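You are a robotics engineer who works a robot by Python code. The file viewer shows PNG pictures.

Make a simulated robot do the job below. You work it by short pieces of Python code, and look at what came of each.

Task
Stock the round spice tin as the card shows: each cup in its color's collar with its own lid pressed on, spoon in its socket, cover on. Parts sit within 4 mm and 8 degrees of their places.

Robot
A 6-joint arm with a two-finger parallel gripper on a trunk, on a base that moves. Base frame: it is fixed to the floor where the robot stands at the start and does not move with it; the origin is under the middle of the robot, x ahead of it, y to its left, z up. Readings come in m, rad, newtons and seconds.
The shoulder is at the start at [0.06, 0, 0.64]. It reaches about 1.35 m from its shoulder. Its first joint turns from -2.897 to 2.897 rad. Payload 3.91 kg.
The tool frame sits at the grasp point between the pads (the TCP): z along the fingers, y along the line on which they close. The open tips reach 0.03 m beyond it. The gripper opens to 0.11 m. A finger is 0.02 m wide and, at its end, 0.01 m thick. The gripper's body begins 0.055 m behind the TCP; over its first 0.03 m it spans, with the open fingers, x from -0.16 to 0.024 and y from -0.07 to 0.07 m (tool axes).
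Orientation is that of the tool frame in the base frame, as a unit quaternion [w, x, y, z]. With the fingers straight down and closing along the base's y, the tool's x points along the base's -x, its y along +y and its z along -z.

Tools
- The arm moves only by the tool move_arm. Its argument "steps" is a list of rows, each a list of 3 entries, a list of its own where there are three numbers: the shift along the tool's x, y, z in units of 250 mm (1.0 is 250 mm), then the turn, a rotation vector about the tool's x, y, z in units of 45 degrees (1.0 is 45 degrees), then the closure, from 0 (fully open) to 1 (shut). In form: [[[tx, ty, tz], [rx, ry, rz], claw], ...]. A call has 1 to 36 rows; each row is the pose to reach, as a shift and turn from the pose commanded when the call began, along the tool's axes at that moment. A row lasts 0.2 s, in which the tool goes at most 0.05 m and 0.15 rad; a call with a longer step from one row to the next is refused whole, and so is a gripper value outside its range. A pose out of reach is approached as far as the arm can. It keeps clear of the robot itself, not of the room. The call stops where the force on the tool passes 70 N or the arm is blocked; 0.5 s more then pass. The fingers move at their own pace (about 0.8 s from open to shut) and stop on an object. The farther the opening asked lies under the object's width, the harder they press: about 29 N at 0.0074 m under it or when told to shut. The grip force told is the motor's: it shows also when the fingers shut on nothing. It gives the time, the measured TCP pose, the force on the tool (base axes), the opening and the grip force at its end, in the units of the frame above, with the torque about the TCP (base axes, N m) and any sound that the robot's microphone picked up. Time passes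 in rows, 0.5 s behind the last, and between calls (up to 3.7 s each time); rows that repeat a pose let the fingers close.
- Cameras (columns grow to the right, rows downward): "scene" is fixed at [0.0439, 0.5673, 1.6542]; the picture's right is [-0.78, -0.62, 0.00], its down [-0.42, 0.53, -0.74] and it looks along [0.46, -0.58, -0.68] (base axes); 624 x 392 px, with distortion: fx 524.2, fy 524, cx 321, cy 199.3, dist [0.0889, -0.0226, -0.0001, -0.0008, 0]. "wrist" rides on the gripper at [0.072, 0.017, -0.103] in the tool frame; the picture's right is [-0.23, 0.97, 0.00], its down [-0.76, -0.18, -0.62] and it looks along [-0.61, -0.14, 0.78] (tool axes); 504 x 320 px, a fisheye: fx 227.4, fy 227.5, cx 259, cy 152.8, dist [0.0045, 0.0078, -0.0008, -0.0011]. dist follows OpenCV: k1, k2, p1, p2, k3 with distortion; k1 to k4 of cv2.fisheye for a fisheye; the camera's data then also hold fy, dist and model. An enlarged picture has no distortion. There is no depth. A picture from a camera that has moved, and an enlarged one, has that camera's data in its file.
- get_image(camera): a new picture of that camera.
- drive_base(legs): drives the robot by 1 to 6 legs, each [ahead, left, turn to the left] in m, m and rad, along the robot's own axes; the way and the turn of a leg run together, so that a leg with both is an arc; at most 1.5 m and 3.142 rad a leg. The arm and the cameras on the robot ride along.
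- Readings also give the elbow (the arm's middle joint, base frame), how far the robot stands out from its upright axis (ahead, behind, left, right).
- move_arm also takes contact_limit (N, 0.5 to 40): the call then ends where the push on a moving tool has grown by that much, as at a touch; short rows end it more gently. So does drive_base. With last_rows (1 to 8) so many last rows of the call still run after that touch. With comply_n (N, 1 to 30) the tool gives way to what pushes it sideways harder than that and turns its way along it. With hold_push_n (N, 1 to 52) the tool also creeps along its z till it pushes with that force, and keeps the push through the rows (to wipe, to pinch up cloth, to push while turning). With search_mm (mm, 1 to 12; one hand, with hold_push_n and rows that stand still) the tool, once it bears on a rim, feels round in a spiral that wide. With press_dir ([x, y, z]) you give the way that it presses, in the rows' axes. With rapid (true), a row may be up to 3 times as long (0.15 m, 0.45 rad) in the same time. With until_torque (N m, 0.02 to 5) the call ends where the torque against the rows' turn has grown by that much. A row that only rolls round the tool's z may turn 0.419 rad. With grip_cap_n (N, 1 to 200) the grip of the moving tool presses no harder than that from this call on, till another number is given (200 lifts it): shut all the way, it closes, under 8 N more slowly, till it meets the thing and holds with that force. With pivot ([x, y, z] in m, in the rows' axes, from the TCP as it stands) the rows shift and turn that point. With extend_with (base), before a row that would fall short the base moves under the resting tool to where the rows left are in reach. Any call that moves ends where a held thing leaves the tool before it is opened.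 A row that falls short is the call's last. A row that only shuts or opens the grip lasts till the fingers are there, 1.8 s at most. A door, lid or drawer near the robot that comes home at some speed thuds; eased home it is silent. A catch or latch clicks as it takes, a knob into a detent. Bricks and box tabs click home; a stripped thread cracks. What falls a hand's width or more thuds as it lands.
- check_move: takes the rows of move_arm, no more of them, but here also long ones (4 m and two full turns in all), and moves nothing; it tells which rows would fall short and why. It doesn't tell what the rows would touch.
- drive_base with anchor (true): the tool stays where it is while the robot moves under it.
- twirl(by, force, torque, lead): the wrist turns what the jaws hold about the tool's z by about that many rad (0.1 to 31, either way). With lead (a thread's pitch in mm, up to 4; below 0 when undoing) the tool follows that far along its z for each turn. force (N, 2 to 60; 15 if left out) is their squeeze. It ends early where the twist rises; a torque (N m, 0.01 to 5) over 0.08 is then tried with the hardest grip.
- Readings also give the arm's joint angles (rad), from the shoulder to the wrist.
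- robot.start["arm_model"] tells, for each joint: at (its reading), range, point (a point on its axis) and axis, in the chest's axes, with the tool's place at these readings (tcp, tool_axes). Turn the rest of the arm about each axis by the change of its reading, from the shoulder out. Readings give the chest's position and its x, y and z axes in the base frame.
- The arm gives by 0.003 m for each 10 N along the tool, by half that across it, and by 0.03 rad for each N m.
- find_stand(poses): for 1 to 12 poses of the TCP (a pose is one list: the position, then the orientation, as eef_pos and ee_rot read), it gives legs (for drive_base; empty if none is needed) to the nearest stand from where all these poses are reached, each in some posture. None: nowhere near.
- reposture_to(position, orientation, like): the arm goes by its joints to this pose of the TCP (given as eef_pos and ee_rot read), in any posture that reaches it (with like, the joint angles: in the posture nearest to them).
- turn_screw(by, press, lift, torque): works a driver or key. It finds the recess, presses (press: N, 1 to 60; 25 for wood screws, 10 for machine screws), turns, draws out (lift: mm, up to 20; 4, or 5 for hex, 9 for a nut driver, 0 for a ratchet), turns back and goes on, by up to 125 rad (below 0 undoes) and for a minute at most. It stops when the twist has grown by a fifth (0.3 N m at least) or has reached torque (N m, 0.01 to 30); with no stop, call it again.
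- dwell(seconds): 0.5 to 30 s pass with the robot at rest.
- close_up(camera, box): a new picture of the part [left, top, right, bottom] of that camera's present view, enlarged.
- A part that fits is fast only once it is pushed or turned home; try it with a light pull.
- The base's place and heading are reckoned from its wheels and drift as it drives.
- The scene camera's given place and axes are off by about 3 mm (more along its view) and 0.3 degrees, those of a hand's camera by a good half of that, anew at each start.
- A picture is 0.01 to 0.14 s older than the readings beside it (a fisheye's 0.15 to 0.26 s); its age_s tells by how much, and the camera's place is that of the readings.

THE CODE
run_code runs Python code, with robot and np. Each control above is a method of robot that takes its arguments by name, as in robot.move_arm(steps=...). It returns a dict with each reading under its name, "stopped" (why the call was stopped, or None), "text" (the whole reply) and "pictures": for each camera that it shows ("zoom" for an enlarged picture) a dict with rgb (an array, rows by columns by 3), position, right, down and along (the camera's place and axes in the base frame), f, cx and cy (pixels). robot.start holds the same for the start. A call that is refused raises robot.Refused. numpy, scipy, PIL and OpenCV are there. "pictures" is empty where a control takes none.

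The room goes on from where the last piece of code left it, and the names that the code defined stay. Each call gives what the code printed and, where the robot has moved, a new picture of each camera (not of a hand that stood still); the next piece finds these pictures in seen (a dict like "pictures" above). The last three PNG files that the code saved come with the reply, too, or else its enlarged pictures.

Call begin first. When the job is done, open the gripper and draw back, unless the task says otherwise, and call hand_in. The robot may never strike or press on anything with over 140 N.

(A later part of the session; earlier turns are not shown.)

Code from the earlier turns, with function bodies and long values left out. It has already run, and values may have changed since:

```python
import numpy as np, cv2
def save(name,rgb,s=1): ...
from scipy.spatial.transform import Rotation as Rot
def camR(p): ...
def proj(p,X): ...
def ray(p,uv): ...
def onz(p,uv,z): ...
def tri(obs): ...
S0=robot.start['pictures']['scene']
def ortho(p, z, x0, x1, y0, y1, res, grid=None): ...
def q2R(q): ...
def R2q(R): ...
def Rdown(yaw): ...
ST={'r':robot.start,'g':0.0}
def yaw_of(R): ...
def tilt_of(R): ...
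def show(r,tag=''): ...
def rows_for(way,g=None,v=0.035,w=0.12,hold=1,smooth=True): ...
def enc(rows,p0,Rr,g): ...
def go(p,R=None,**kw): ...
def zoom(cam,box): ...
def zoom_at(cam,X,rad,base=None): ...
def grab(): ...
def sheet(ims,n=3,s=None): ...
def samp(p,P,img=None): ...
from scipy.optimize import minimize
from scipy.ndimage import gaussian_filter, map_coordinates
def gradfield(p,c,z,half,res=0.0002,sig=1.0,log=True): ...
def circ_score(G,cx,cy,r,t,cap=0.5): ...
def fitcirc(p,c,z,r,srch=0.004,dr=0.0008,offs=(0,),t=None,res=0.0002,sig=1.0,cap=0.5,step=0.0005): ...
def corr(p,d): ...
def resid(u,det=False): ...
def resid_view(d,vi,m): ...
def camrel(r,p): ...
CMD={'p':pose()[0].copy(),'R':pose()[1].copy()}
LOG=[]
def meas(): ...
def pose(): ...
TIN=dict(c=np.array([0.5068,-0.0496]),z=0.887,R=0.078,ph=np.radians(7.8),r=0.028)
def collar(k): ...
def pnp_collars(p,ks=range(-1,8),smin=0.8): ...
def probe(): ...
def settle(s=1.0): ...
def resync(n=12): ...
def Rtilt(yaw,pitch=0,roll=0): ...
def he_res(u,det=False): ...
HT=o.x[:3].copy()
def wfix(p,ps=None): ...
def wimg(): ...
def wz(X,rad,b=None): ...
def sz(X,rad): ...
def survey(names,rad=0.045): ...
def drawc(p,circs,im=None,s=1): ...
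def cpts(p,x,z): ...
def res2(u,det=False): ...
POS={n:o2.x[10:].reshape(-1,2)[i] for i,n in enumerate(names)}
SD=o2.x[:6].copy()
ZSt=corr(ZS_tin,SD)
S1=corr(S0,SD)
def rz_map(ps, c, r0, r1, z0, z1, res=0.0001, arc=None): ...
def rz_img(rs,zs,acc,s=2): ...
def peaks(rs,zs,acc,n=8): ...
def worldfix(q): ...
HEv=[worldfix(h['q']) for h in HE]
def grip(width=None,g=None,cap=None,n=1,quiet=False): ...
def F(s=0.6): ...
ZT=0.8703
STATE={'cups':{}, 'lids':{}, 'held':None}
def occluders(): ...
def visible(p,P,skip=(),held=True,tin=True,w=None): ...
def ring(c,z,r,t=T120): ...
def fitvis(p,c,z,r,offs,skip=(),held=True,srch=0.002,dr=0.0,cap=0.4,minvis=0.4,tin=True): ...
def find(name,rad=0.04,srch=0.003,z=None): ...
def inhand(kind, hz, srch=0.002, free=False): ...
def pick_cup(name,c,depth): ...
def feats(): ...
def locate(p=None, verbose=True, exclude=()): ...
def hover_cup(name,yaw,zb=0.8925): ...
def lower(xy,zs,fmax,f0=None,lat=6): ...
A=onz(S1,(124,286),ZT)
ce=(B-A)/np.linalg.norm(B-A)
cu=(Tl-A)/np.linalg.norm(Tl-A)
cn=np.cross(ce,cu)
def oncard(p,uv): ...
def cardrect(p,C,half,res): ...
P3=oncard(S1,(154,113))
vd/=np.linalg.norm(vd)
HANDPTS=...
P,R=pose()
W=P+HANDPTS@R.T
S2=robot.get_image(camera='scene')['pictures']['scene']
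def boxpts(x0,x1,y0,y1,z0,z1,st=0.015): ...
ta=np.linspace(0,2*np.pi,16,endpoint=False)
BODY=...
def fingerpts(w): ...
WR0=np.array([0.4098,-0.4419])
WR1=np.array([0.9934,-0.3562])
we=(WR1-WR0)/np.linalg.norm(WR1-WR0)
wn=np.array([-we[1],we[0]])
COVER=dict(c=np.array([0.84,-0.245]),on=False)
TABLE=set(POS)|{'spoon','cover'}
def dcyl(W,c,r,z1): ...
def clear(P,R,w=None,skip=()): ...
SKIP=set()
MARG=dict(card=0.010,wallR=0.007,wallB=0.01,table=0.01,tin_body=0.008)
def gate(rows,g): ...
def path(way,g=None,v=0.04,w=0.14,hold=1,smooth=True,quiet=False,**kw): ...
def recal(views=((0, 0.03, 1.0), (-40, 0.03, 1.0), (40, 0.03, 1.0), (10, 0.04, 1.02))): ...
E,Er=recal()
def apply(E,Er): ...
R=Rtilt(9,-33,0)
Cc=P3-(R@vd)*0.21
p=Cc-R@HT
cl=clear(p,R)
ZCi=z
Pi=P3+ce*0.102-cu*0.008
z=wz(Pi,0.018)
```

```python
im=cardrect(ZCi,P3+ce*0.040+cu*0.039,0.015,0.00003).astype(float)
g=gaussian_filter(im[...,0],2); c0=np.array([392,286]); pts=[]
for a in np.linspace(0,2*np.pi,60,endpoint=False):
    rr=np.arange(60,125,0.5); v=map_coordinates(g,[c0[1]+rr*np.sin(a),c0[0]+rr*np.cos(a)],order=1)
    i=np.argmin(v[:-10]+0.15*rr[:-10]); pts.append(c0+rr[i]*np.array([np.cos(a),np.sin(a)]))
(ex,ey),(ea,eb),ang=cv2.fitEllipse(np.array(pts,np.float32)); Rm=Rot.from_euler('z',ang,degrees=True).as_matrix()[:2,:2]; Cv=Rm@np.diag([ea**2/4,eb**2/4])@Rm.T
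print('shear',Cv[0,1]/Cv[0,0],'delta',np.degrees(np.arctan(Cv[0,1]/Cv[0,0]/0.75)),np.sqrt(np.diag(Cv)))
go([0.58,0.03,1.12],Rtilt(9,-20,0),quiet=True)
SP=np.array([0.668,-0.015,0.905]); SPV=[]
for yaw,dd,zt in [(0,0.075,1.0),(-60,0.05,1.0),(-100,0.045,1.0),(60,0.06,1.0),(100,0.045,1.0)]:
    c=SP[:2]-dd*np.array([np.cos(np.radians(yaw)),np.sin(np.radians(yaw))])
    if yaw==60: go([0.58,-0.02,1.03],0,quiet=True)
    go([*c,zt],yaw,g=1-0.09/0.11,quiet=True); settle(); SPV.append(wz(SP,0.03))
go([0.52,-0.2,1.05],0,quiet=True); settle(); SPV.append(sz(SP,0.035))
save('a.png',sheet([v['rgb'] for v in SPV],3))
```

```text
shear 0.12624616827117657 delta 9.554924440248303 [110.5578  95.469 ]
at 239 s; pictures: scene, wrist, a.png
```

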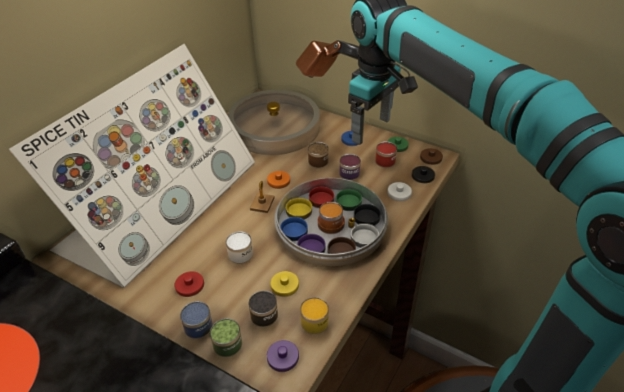

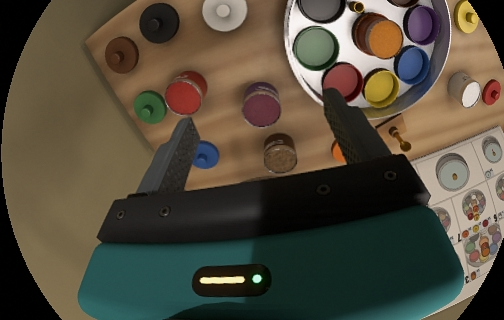

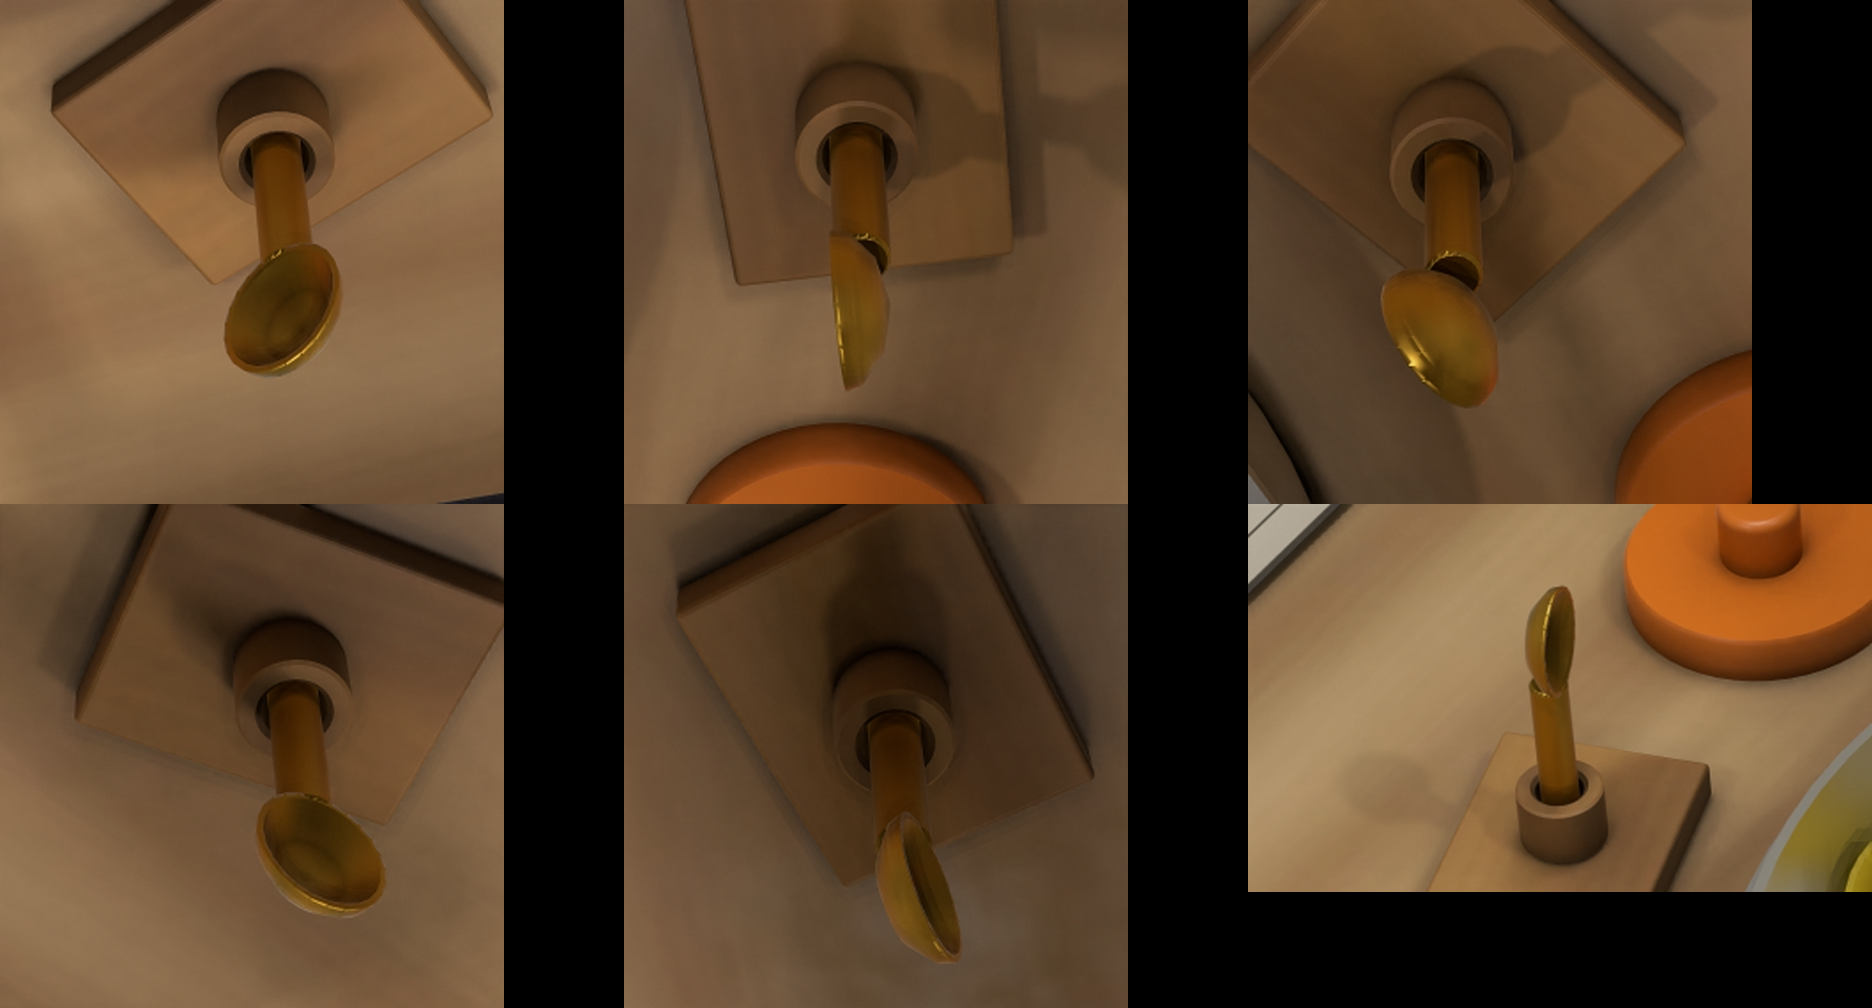

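```python
n=np.cross(ray(SPV[1],(207,233))[0],ray(SPV[1],(222,389))[0]); n/=np.linalg.norm(n); print('edge-on normal',n,np.degrees(np.arctan2(n[1],n[0])))
Xh,res=tri([(SPV[0],(276,158)),(SPV[1],(232,156)),(SPV[2],(204,172)),(SPV[3],(294,208)),(SPV[4],(271,236)),(SPV[5],(313,284))]); print('holder top',Xh,res)
def gimg(p,sig=1.2):
    im=np.sqrt(p['rgb'].astype(np.float32)+8); return gaussian_filter(im,(sig,sig,0),order=(0,1,0)),gaussian_filter(im,(sig,sig,0),order=(1,0,0))
def curve_score(p,G,P,cap=0.25):
    uv=proj(p,P); tg=np.gradient(uv,axis=0); tg/=np.linalg.norm(tg,axis=1,keepdims=True)+1e-9
    u=uv[:,0].astype(np.float32)[None]; v=uv[:,1].astype(np.float32)[None]
    gx=cv2.remap(G[0],u,v,cv2.INTER_LINEAR)[0]; gy=cv2.remap(G[1],u,v,cv2.INTER_LINEAR)[0]
    return np.mean(np.tanh(np.linalg.norm(-tg[:,1:2]*gx+tg[:,0:1]*gy,axis=1)/cap))
def rimpts(u):
    c=u[:3]; ph=u[3]; e=np.array([-np.sin(ph),np.cos(ph),0]); t=np.linspace(0,2*np.pi,80)
    return c+u[4]*np.outer(np.cos(t),e)+u[5]*np.outer(np.sin(t),[0,0,1])
Xb,res=tri([(SPV[0],(279,306)),(SPV[3],(321,345)),(SPV[4],(306,384)),(SPV[5],(311,140)),(SPV[1],(213,312))]); print('bowl',Xb,res)
def drawpts(p,Ps,s=1,im=None):
    im=np.ascontiguousarray(p['rgb']).copy() if im is None else im
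    for P in Ps:
        for u in proj(p,P): cv2.circle(im,(int(u[0]*16),int(u[1]*16)),12,(0,255,255),-1,cv2.LINE_AA,4)
    return im
u=np.r_[Xb,np.radians(205),0.0075,0.009]; sc=np.array([1e-3,1e-3,1e-3,0.1,1e-3,1e-3])
for sig in (3,1.5):
    Gs=[gimg(p,sig) for p in SPV]
    oo=minimize(lambda w:-sum(curve_score(p,G,rimpts(u+w*sc),0.3/sig*1.5) for p,G in zip(SPV,Gs)),np.zeros(6),method='Nelder-Mead',options=dict(initial_simplex=np.r_[np.zeros((1,6)),np.eye(6)*0.5],maxfev=1500)); u=u+oo.x*sc
    print(u[:3],np.degrees(u[3]),u[4:]*1000,oo.fun)
BOWL=u.copy()
def handle_lines(p,c,r,z0,z1,lean=(0,0)):
    d=np.r_[c,0]-p['position']; s=np.array([-d[1],d[0],0]); s/=np.linalg.norm(s); zs=np.linspace(z0,z1,20)
    ax=np.c_[c[0]+lean[0]*(zs-0.895),c[1]+lean[1]*(zs-0.895),zs]; return [ax+r*s,ax-r*s]
Gs=[gimg(p,1.5) for p in SPV]
f=lambda w:-sum(curve_score(p,G,L) for p,G in zip(SPV,Gs) for L in handle_lines(p,Xh[:2]+w[:2]*1e-3,0.003+w[2]*1e-3,0.888,0.903,w[3:]*0.05))
oo=minimize(f,np.zeros(5),method='Nelder-Mead',options=dict(initial_simplex=np.r_[np.zeros((1,5)),np.eye(5)*0.3])); HC=Xh[:2]+oo.x[:2]*1e-3; HR=0.003+oo.x[2]*1e-3; print('handle',HC,HR,oo.x[3:]*0.05,oo.fun)
save('a.png',sheet([drawpts(p,[rimpts(BOWL)[::2]]+handle_lines(p,HC,HR,0.885,0.905)) for p in SPV],3))
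a=TIN['ph']+np.radians(202.5); so=TIN['c']+0.0425*np.array([np.cos(a),np.sin(a)])
obs=[]
for q in HEv+[ZSt]:
    x,s=fitcirc(q,so,0.892,0.0060,srch=0.0025,dr=0.0004,res=0.0001,sig=2,step=0.0004); obs.append((q,proj(q,[x[0],x[1],0.892])[0])); print(np.round(x*1000,2),round(s,2),end=' ')
print(); print(tri(obs),so)
```

```text
edge-on normal [-0.924  -0.381   0.0335] -157.5902324242479
holder top [ 0.6644 -0.0093  0.8899] [0.0006 0.0004 0.0002 0.0006 0.0005 0.0005]
bowl [ 0.6618 -0.0105  0.9255] [0.0006 0.0002 0.0007 0.0008 0.0007]
[ 0.6615 -0.0107  0.9256] 202.27529039575515 [ 7.8998 10.4798] -5.325952007059607
[ 0.6616 -0.0106  0.9257] 202.96735913815849 [ 8.1732 10.7356] -4.602429940245976
handle [ 0.6644 -0.0094] 0.003416185735978271 [ 0.0066 -0.0111] -10.620526949006273
[471.18 -70.58   5.53] 1.0 [471.35 -70.59   5.96] 0.78 [471.38 -70.53   5.58] 0.91 [471.22 -70.82   6.58] 0.93 [471.15 -70.33   5.52] 1.0 [471.51 -71.32   6.02] 0.87 [471.07 -71.27   6.12] 0.81 [470.76 -70.61   5.48] 0.95 [470.08 -70.53   6.08] 0.85 [471.08 -70.68   5.53] 1.0 [471.17 -70.47   5.55] 1.0 [470.85 -70.3    5.59] 0.83 [470.71 -70.32   5.54] 0.98 [470.92 -70.48   5.56] 1.0 [471.17 -70.47   5.58] 0.93 [470.99 -70.97   5.47] 0.79 
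(array([ 0.471 , -0.0705,  0.8927]), array([0.0001, 0.0004, 0.0001, 0.0001, 0.0001, 0.0006, 0.0004, 0.0002, 0.0008, 0.0001, 0.0001, 0.0001, 0.    , 0.    , 0.0001, 0.0003])) [ 0.4708 -0.0706]
at 239 s; pictures: a.png
```

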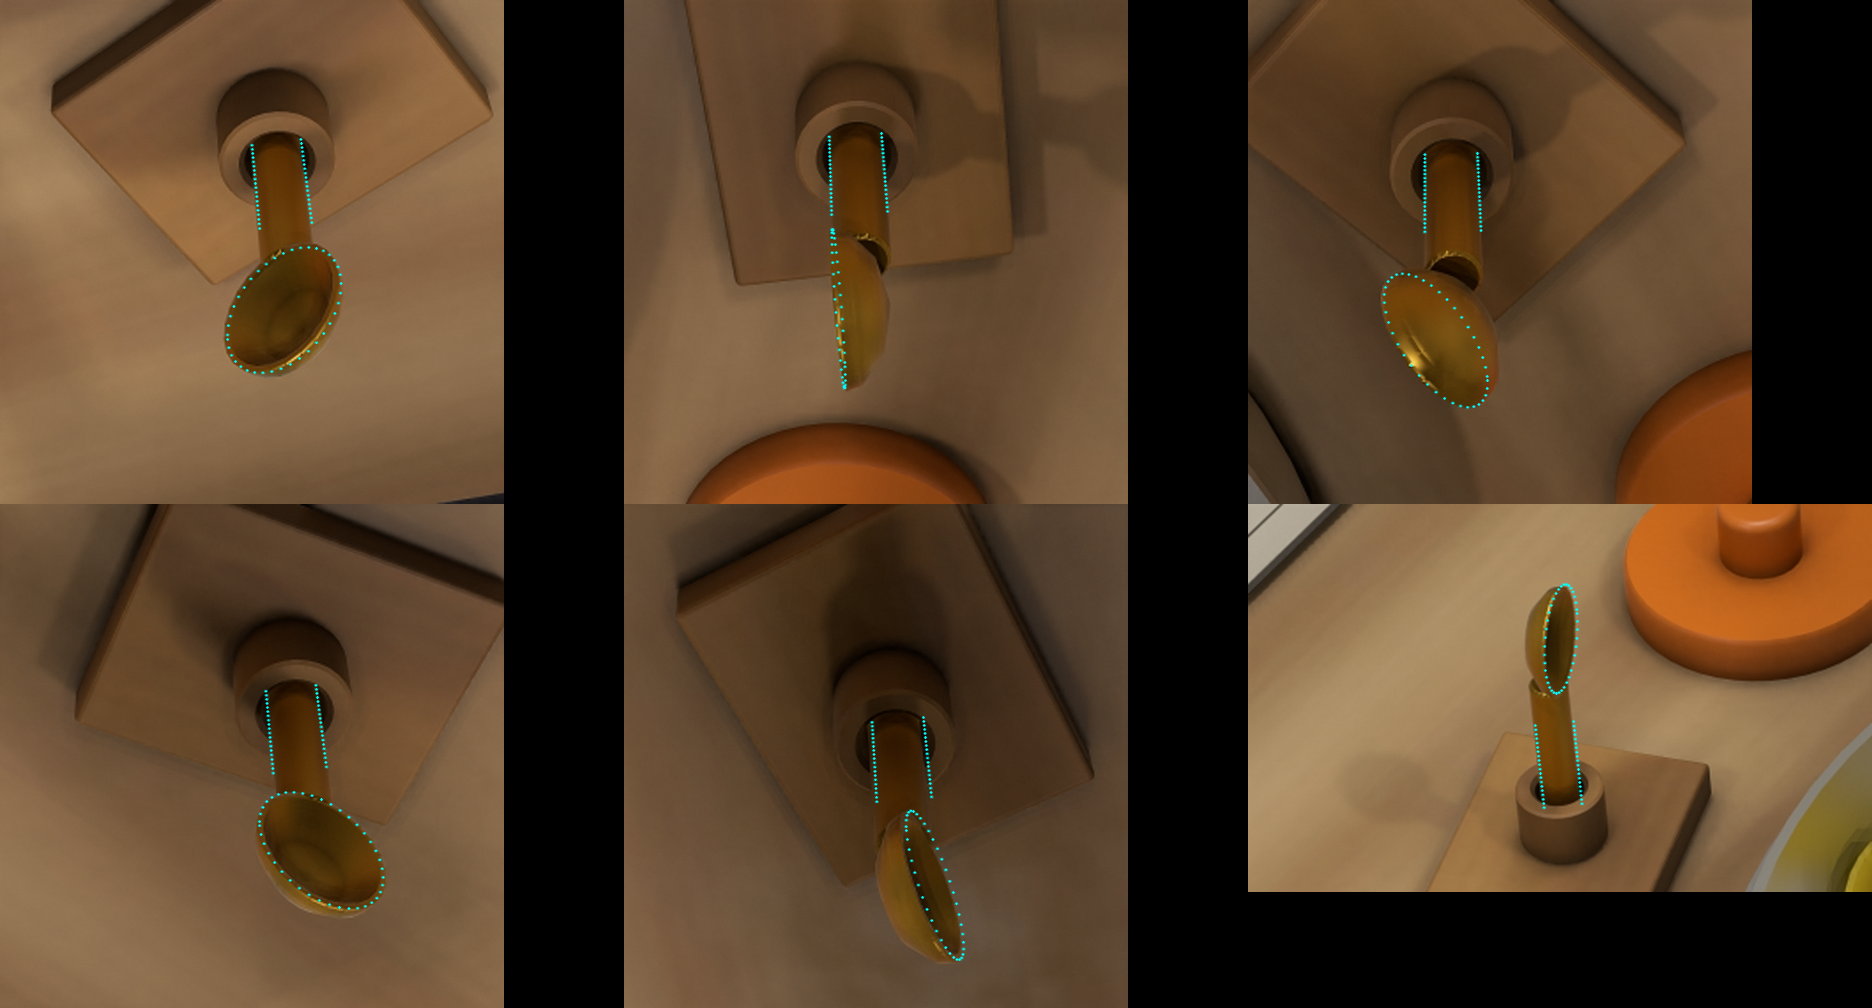

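```python
SOCK=np.array([0.4710,-0.0705,0.8927])
yawp=202.6-270; R=Rdown(yawp); SKIP={'spoon'}
tp=np.r_[HC,0.935]-R@np.array([0.003,0,0])
print({k:round(float(v),3) for k,v in clear(tp,R,0.02).items() if v<0.05})
go([0.60,-0.03,1.02],R,g=1-0.022/0.11,quiet=True); go([tp[0],tp[1],0.985],R,quiet=True); settle()
z=wz(SP,0.03); i1=drawpts(z,[rimpts(BOWL)[::2]]+handle_lines(z,HC,HR,0.885,0.905))
f0=F(); go(tp,v=0.012); print(F()-f0)
z=wz([*HC,0.91],0.028); i2=drawpts(z,[rimpts(BOWL)[::2]]+handle_lines(z,HC,HR,0.885,0.905))
save('a.png',sheet([i1,i2,sz([*HC,0.91],0.035)['rgb']],3))
```

```text
{'lid_orange': 0.049, 'spoon': -0.003}
 t246.8 p [ 0.6656 -0.0112  0.9345] yaw-67.41 tilt [-0.13 -0.19] F [0.0, 0.6, -0.1] T [0.01, 0.01, 0.04] w 0.0216 gf 0.1  
   meas-cmd mm [ 0.1  1.  -0.5] mrad [-3.3  2.2 -0.2]
[-0.2 -1.3  1.1]
at 247 s; pictures: scene, wrist, a.png
```

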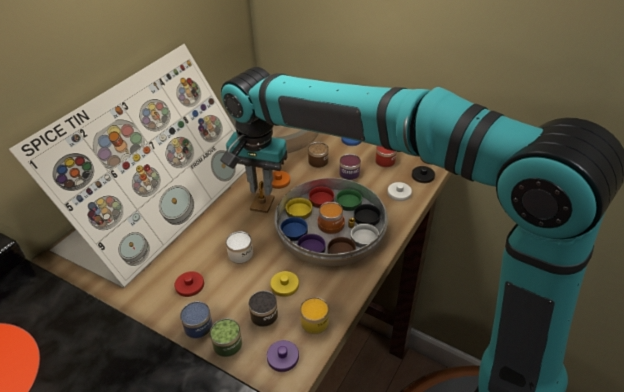

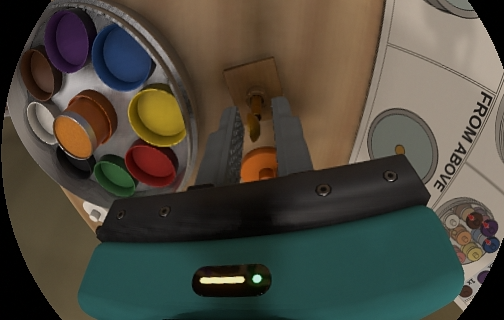

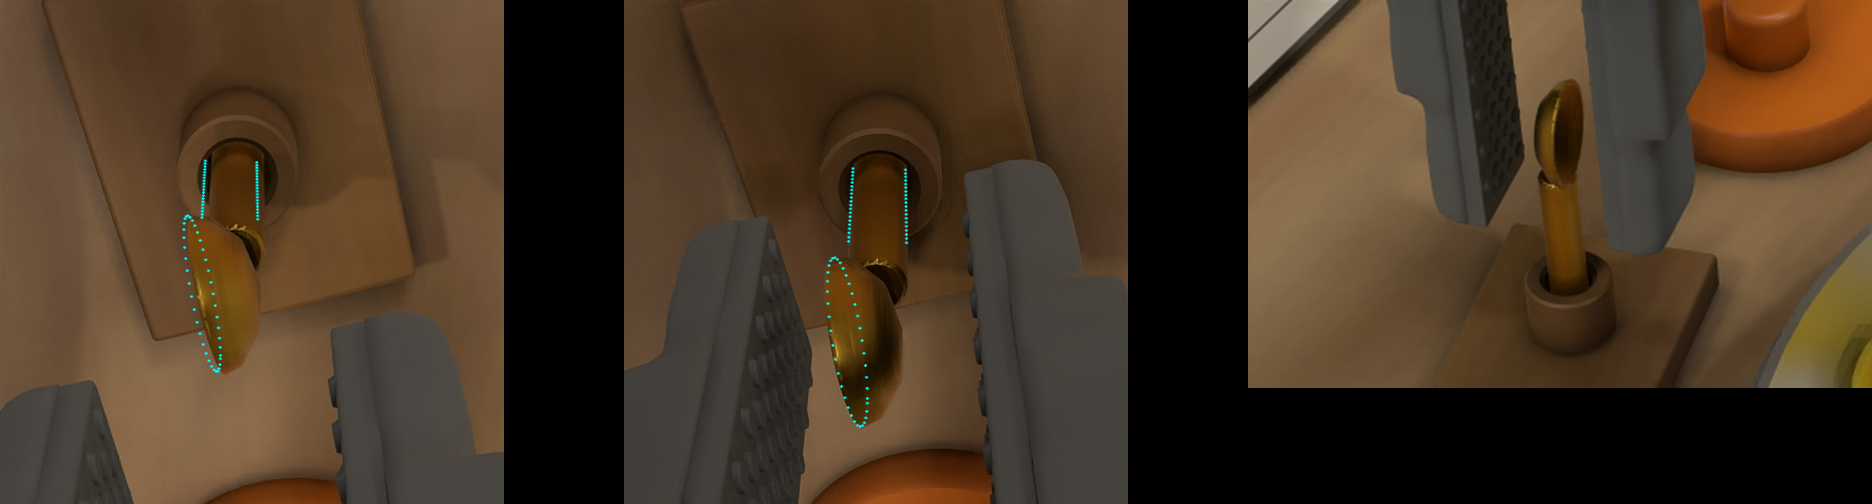

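```python
grip(0.012,cap=14,n=2); grip(g=1.0,cap=14,n=3); settle(0.5); show(ST['r'])
go([tp[0],tp[1],0.955],v=0.006); go([tp[0],tp[1],0.99],v=0.015); settle()
P,R=pose(); X=P+R@np.array([0.003,0,0.035])
zw=wz(X,0.03); zs=sz(X,0.035)
ax=P+np.outer(np.arange(0.0,0.065,0.005),R[:,2])+R[:,0]*0.003
save('a.png',drawpts(zw,[ax]),2); save('b.png',drawpts(zs,[ax]),2)
```

```text
grip t248.3 p [ 0.6658 -0.0115  0.9345] yaw-67.32 tilt [0.16 0.03] F [0.4, 0.6, -0.1] T [0.01, 0.01, -0.01] w 0.0116 gf 0.1  
grip t249.5 p [ 0.6653 -0.0114  0.9343] yaw-67.32 tilt [0. 0.] F [-0.1, 0.9, -0.2] T [0.04, 0.0, -0.02] w 0.0063 gf 14.1  
 t250.0 p [ 0.6653 -0.0114  0.9343] yaw-67.32 tilt [0. 0.] F [0.1, -0.9, -0.6] T [0.03, -0.02, -0.01] w 0.0063 gf 14.3  
 t251.5 p [ 0.6656 -0.0118  0.9554] yaw-67.32 tilt [0. 0.] F [0.5, -0.3, -0.5] T [0.02, 0.03, 0.02] w 0.0063 gf 13.4  
   meas-cmd mm [0.1 0.4 0.4] mrad [-0.   0.   1.5]
 t252.8 p [ 0.666  -0.013   0.9911] yaw-67.32 tilt [0. 0.] F [-1.6, 0.4, 0.6] T [-0.03, 0.01, 0.01] w 0.0063 gf 14.4  
   meas-cmd mm [ 0.5 -0.8  1.1] mrad [-0.   0.   1.5]
at 254 s; pictures: scene, wrist, a.png, b.png
```

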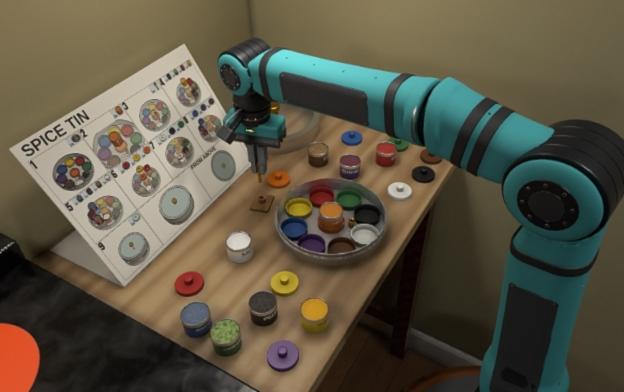

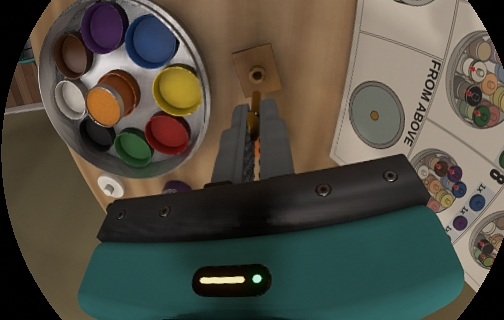

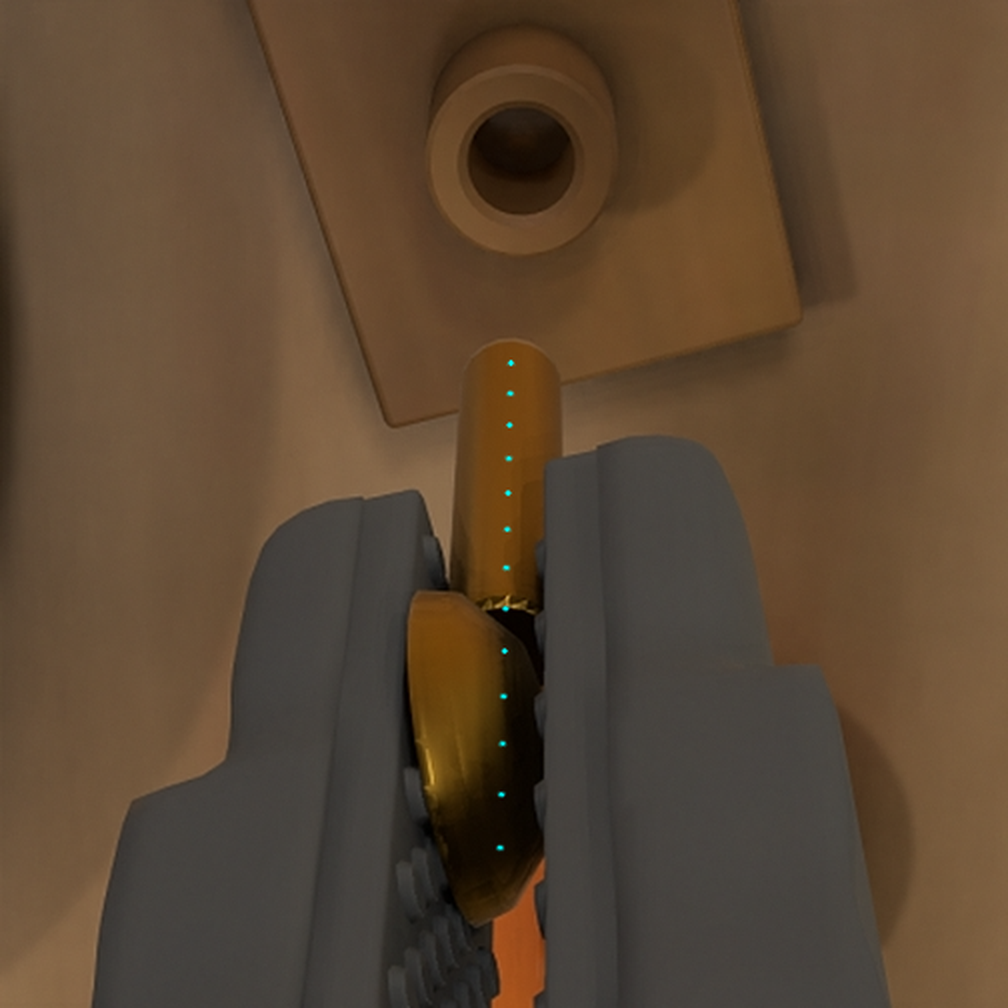

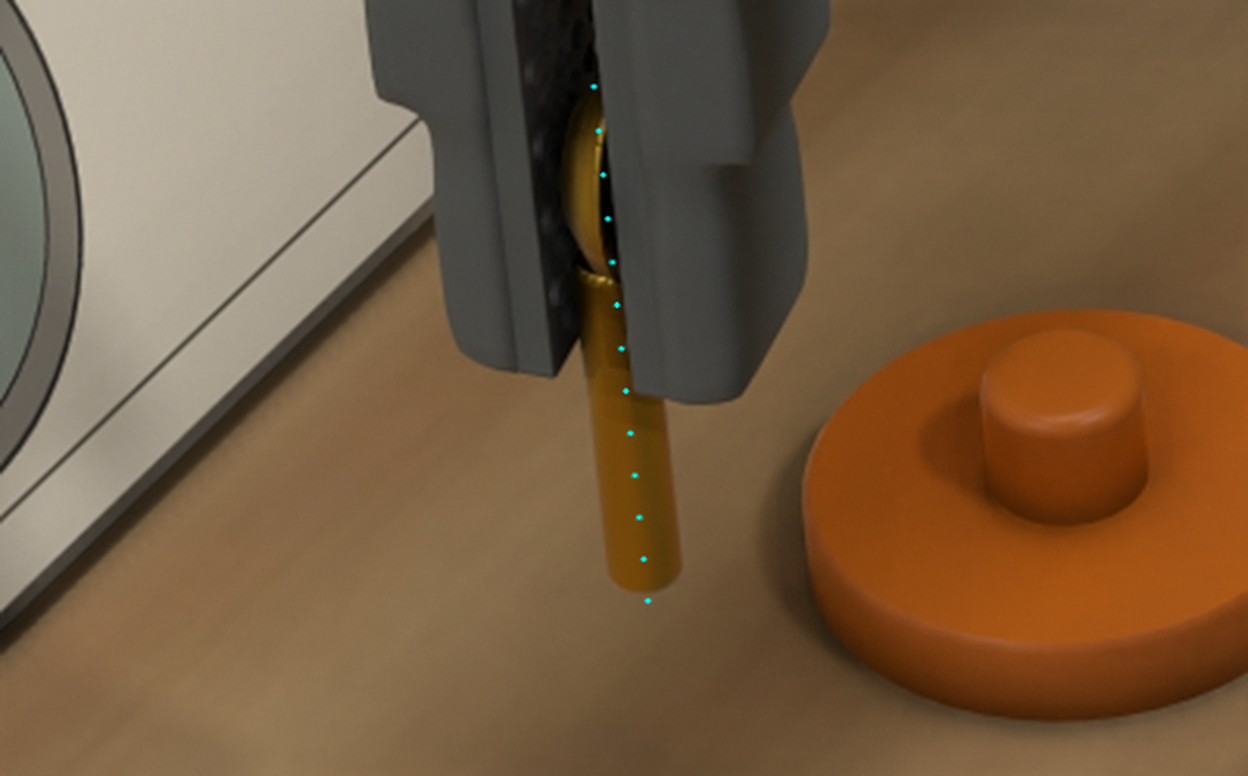

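```python
TABLE.discard('spoon'); SKIP=set()
hs=np.array([0.003,0,0.0563]); yawq=np.degrees(TIN['ph'])+180-270; R=Rdown(yawq); print(yawq)
tq=np.r_[SOCK[:2],0.897]-R@hs
STATE['held']=[(0.003,0,0.0,0.0563,0.004)]
go([tq[0],tq[1],0.99],R,v=0.03,quiet=True); go(tq+[0,0,0.012],v=0.015,quiet=True); go(tq,v=0.008); settle()
Pt,Rt,ims=locate(); e=(Pt+Rt@hs)[:2]-SOCK[:2]; print('tip off',e*1000)
zw=wfix(wz(SOCK+[0,0,0.004],0.016),(Pt,Rt)); zs=sz(SOCK+[0,0,0.004],0.025); tip=Pt+Rt@hs
cs=[(*SOCK,0.0055),(tip[0],tip[1],tip[2],0.0032,(255,0,255))]
save('a.png',drawc(zw,cs,s=2)); save('b.png',drawc(zs,cs,s=2))
```

```text
-82.41820901024815
 t258.5 p [ 0.4705 -0.0744  0.9551] yaw-82.46 tilt [-0.08 -0.09] F [-0.2, -0.3, -0.4] T [0.0, 0.01, 0.02] w 0.0063 gf 13.3  
   meas-cmd mm [-0.9 -0.9  1.8] mrad [-1.5  1.3 -0.7]
    orange [-0.2   0.27] s0.97 v1.00;    yellow [-0.89  0.48] s0.99 v1.00;    brown [-0.    0.08] s0.95 v0.72;    white [0.12 0.45] s0.78 v1.00;    green [-0.48  0.73] s0.97 v0.43;    red [-0.72  0.84] s0.96 v1.00;
    tool offset mm [ 0.04 -0.13  0.69] mrad [-0.5 -1.8 -0.7] n 6
tip off [ 0.1451 -0.1608]
at 259 s; pictures: scene, wrist, a.png, b.png
```

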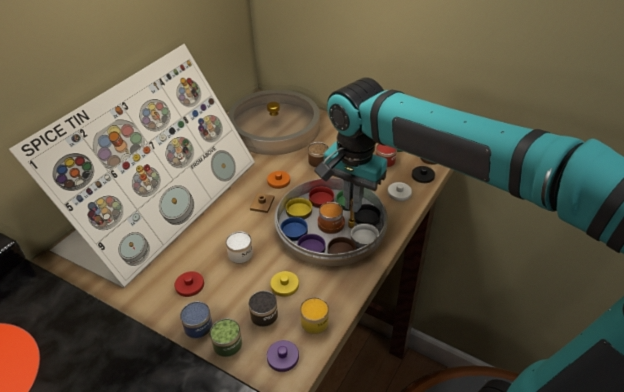

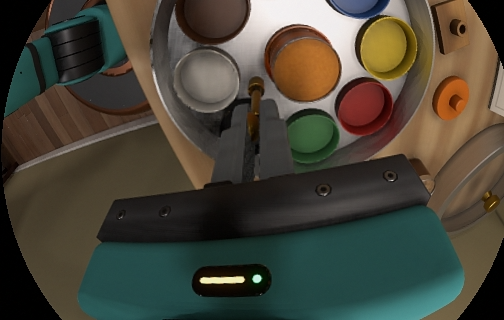

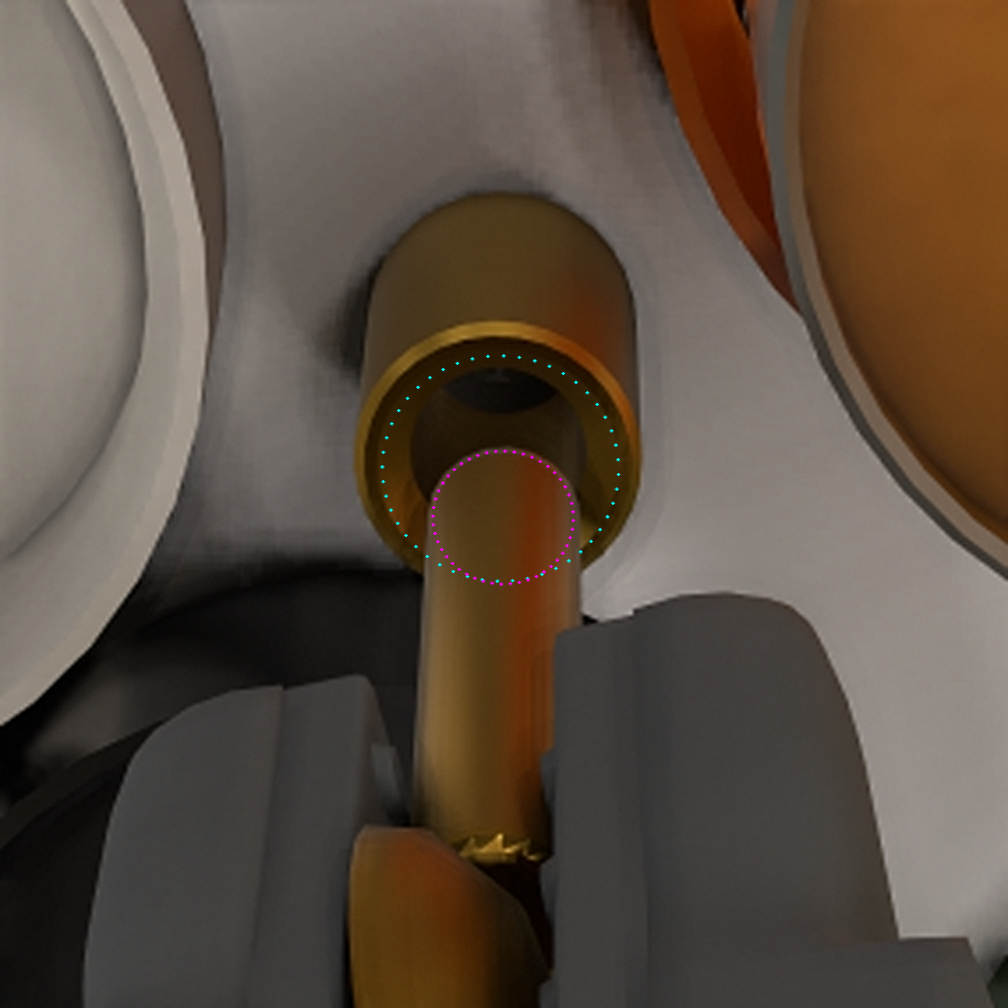

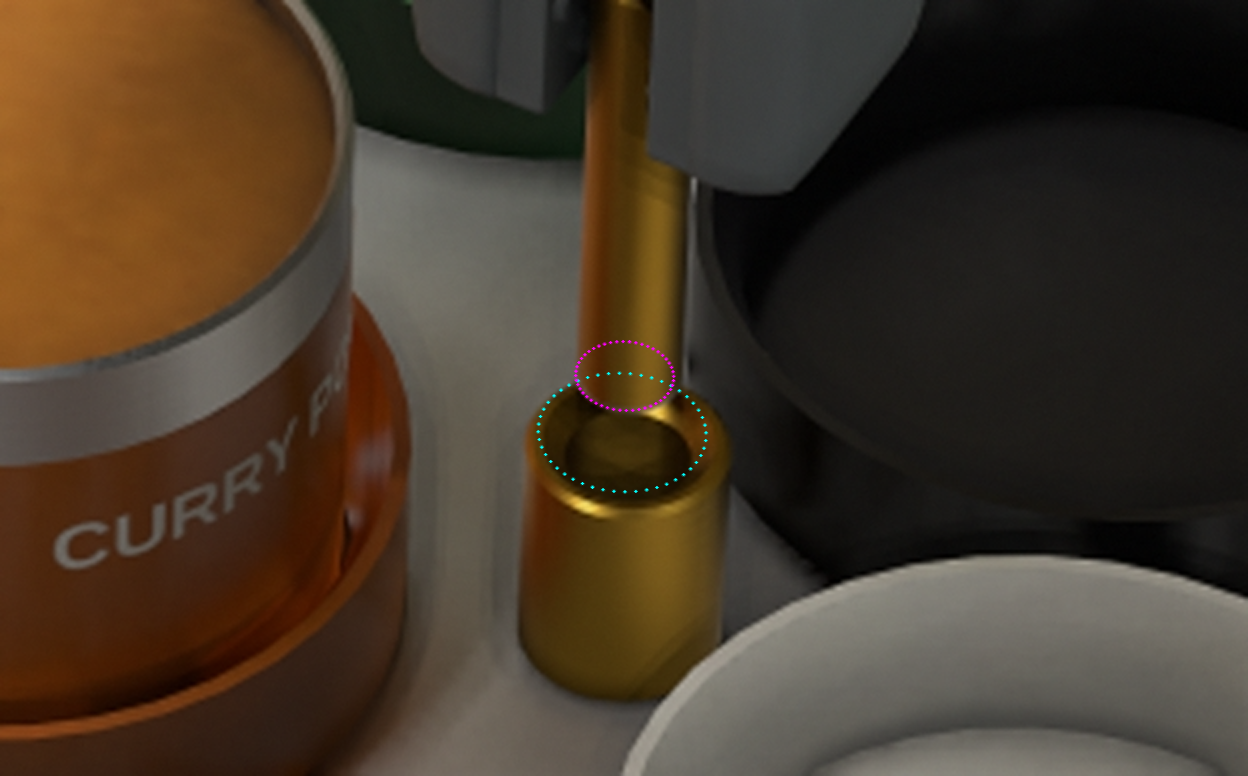

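```python
xy=CMD['p'][:2]-e
zc,f=lower(xy,np.array([0.892,0.889,0.886,0.882,0.878,0.876,0.875,0.874,0.873,0.872])+hs[2],2.5,lat=4); print('bottom at',zc-hs[2])
save('a.png',wz(SOCK+[0,0,0.014],0.03)['rgb'],2); save('b.png',sz(SOCK+[0,0,0.014],0.035)['rgb'],2)
```

```text
z 0.9483 [1.3 0.4 0. ] [0.4709, -0.0735, 0.9493]
   z 0.9453 [ 0.1 -1.9  0.6] [0.4722, -0.074, 0.9461]
   z 0.9423 [ 0.6 -1.1  0.7] [0.4707, -0.0732, 0.9445]
   z 0.9383 [0.9 0.1 0.5] [0.4703, -0.0732, 0.9378]
   z 0.9343 [ 1.  -0.5 -0.2] [0.4699, -0.0733, 0.9353]
   z 0.9323 [0.4 0.5 0.1] [0.4695, -0.0738, 0.9329]
   z 0.9313 [-0.1 -0.2  0. ] [0.4695, -0.0738, 0.9329]
   z 0.9303 [0.4 0.3 0.7] [0.4708, -0.0733, 0.9297]
   z 0.9293 [-0.9 -1.6  3.1] [0.471, -0.073, 0.9296]
bottom at 0.873
at 274 s; pictures: scene, wrist, a.png, b.png
```

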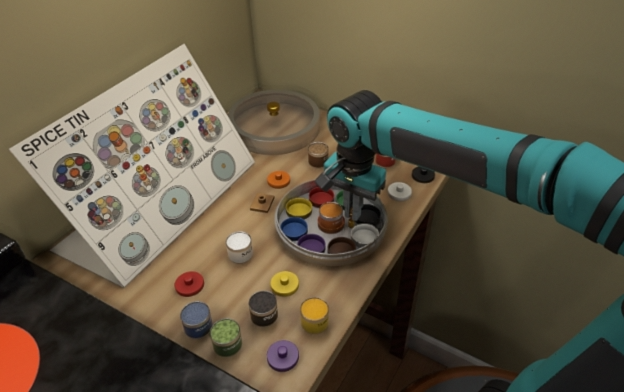

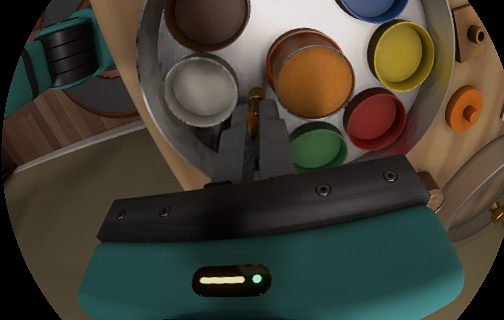

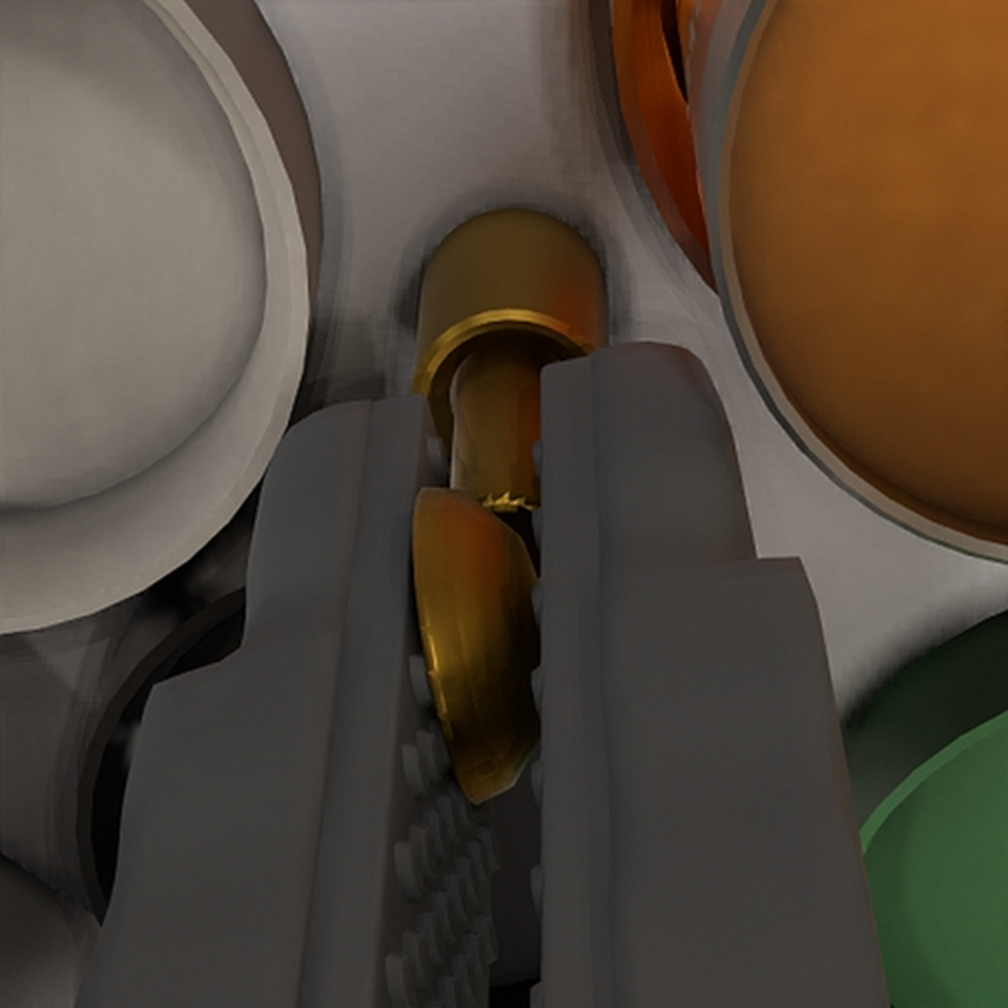

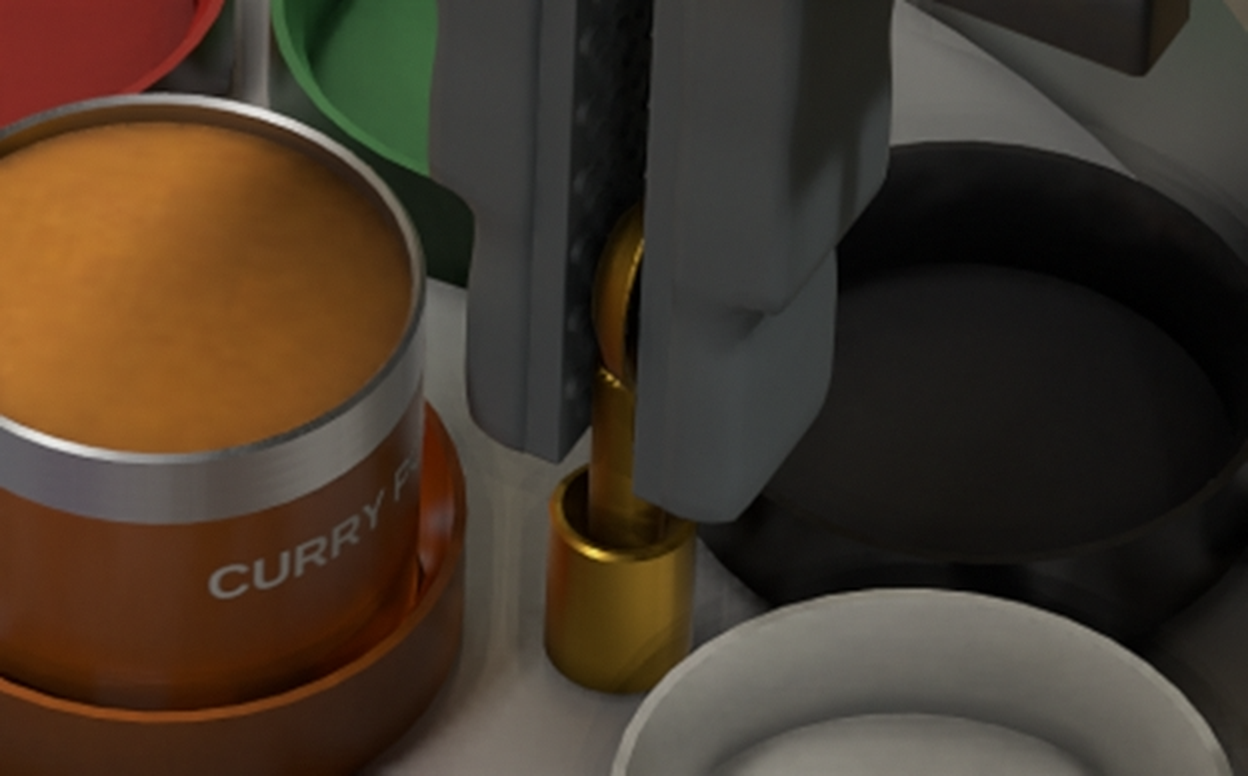

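```python
go([*xy,0.8738+hs[2]],quiet=True); grip(0.0105,n=3); settle(0.5); STATE['held']=None
go([*xy,0.950],v=0.006,quiet=True); grip(0.016,n=2); go([*xy,0.985],v=0.012,quiet=True); grip(0.066,n=3); settle()
def spoon_check(views):
    u=np.r_[SOCK[:2]+0.003*np.array([np.cos(TIN['ph']+np.pi),np.sin(TIN['ph']+np.pi)]),0.9209,TIN['ph']+np.pi,0.0081,0.0106]; sc=np.array([1e-3,1e-3,1e-3,0.1,0,0])
    u0=u.copy()
    for sig in (4,2,1.5):
        Gs=[gimg(p,sig) for p in views]
        oo=minimize(lambda w:-sum(curve_score(p,G,rimpts(u+np.r_[w,0,0]*sc),0.3/sig*1.5) for p,G in zip(views,Gs)),np.zeros(4),method='Nelder-Mead',options=dict(initial_simplex=np.r_[np.zeros((1,4)),np.eye(4)*0.7],maxfev=800)); u=u+np.r_[oo.x,0,0]*sc
    print('bowl off mm',np.round((u-u0)[:3]*1000,2),'faces',np.degrees(u[3]),'want',np.degrees(u0[3]),oo.fun/len(views))
    return sheet([drawpts(p,[rimpts(u)[::3]]) for p in views],3)
vs=[wz(SOCK+[0,0,0.018],0.026)]
for yaw in (-30,30):
    c=SOCK[:2]-0.03*np.array([np.cos(np.radians(yaw)),np.sin(np.radians(yaw))]); go([*c,0.99],yaw,quiet=True); settle(); vs.append(wz(SOCK+[0,0,0.018],0.026))
vs.append(sz(SOCK+[0,0,0.018],0.03))
save('a.png',spoon_check(vs))
```

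```text
grip t275.5 p [ 0.472  -0.073   0.9298] yaw-82.46 tilt [-0.24 -0.1 ] F [-0.3, 0.2, 0.3] T [-0.01, -0.01, 0.01] w 0.0106 gf 0.0  
grip t278.1 p [ 0.4701 -0.0731  0.9512] yaw-82.46 tilt [0.06 0.25] F [-0.5, 1.1, 0.8] T [-0.02, -0.02, 0.01] w 0.0162 gf 0.1  
grip t280.6 p [ 0.4705 -0.0732  0.9853] yaw-82.46 tilt [-0.02  0.32] F [-0.8, -0.8, 0.6] T [0.01, -0.01, 0.0] w 0.0659 gf 0.0  
bowl off mm [ 0.65  0.33 -0.97] faces 186.8388482512124 want 187.58179098975185 -0.7810619825539553
at 289 s; pictures: scene, wrist, a.png
```

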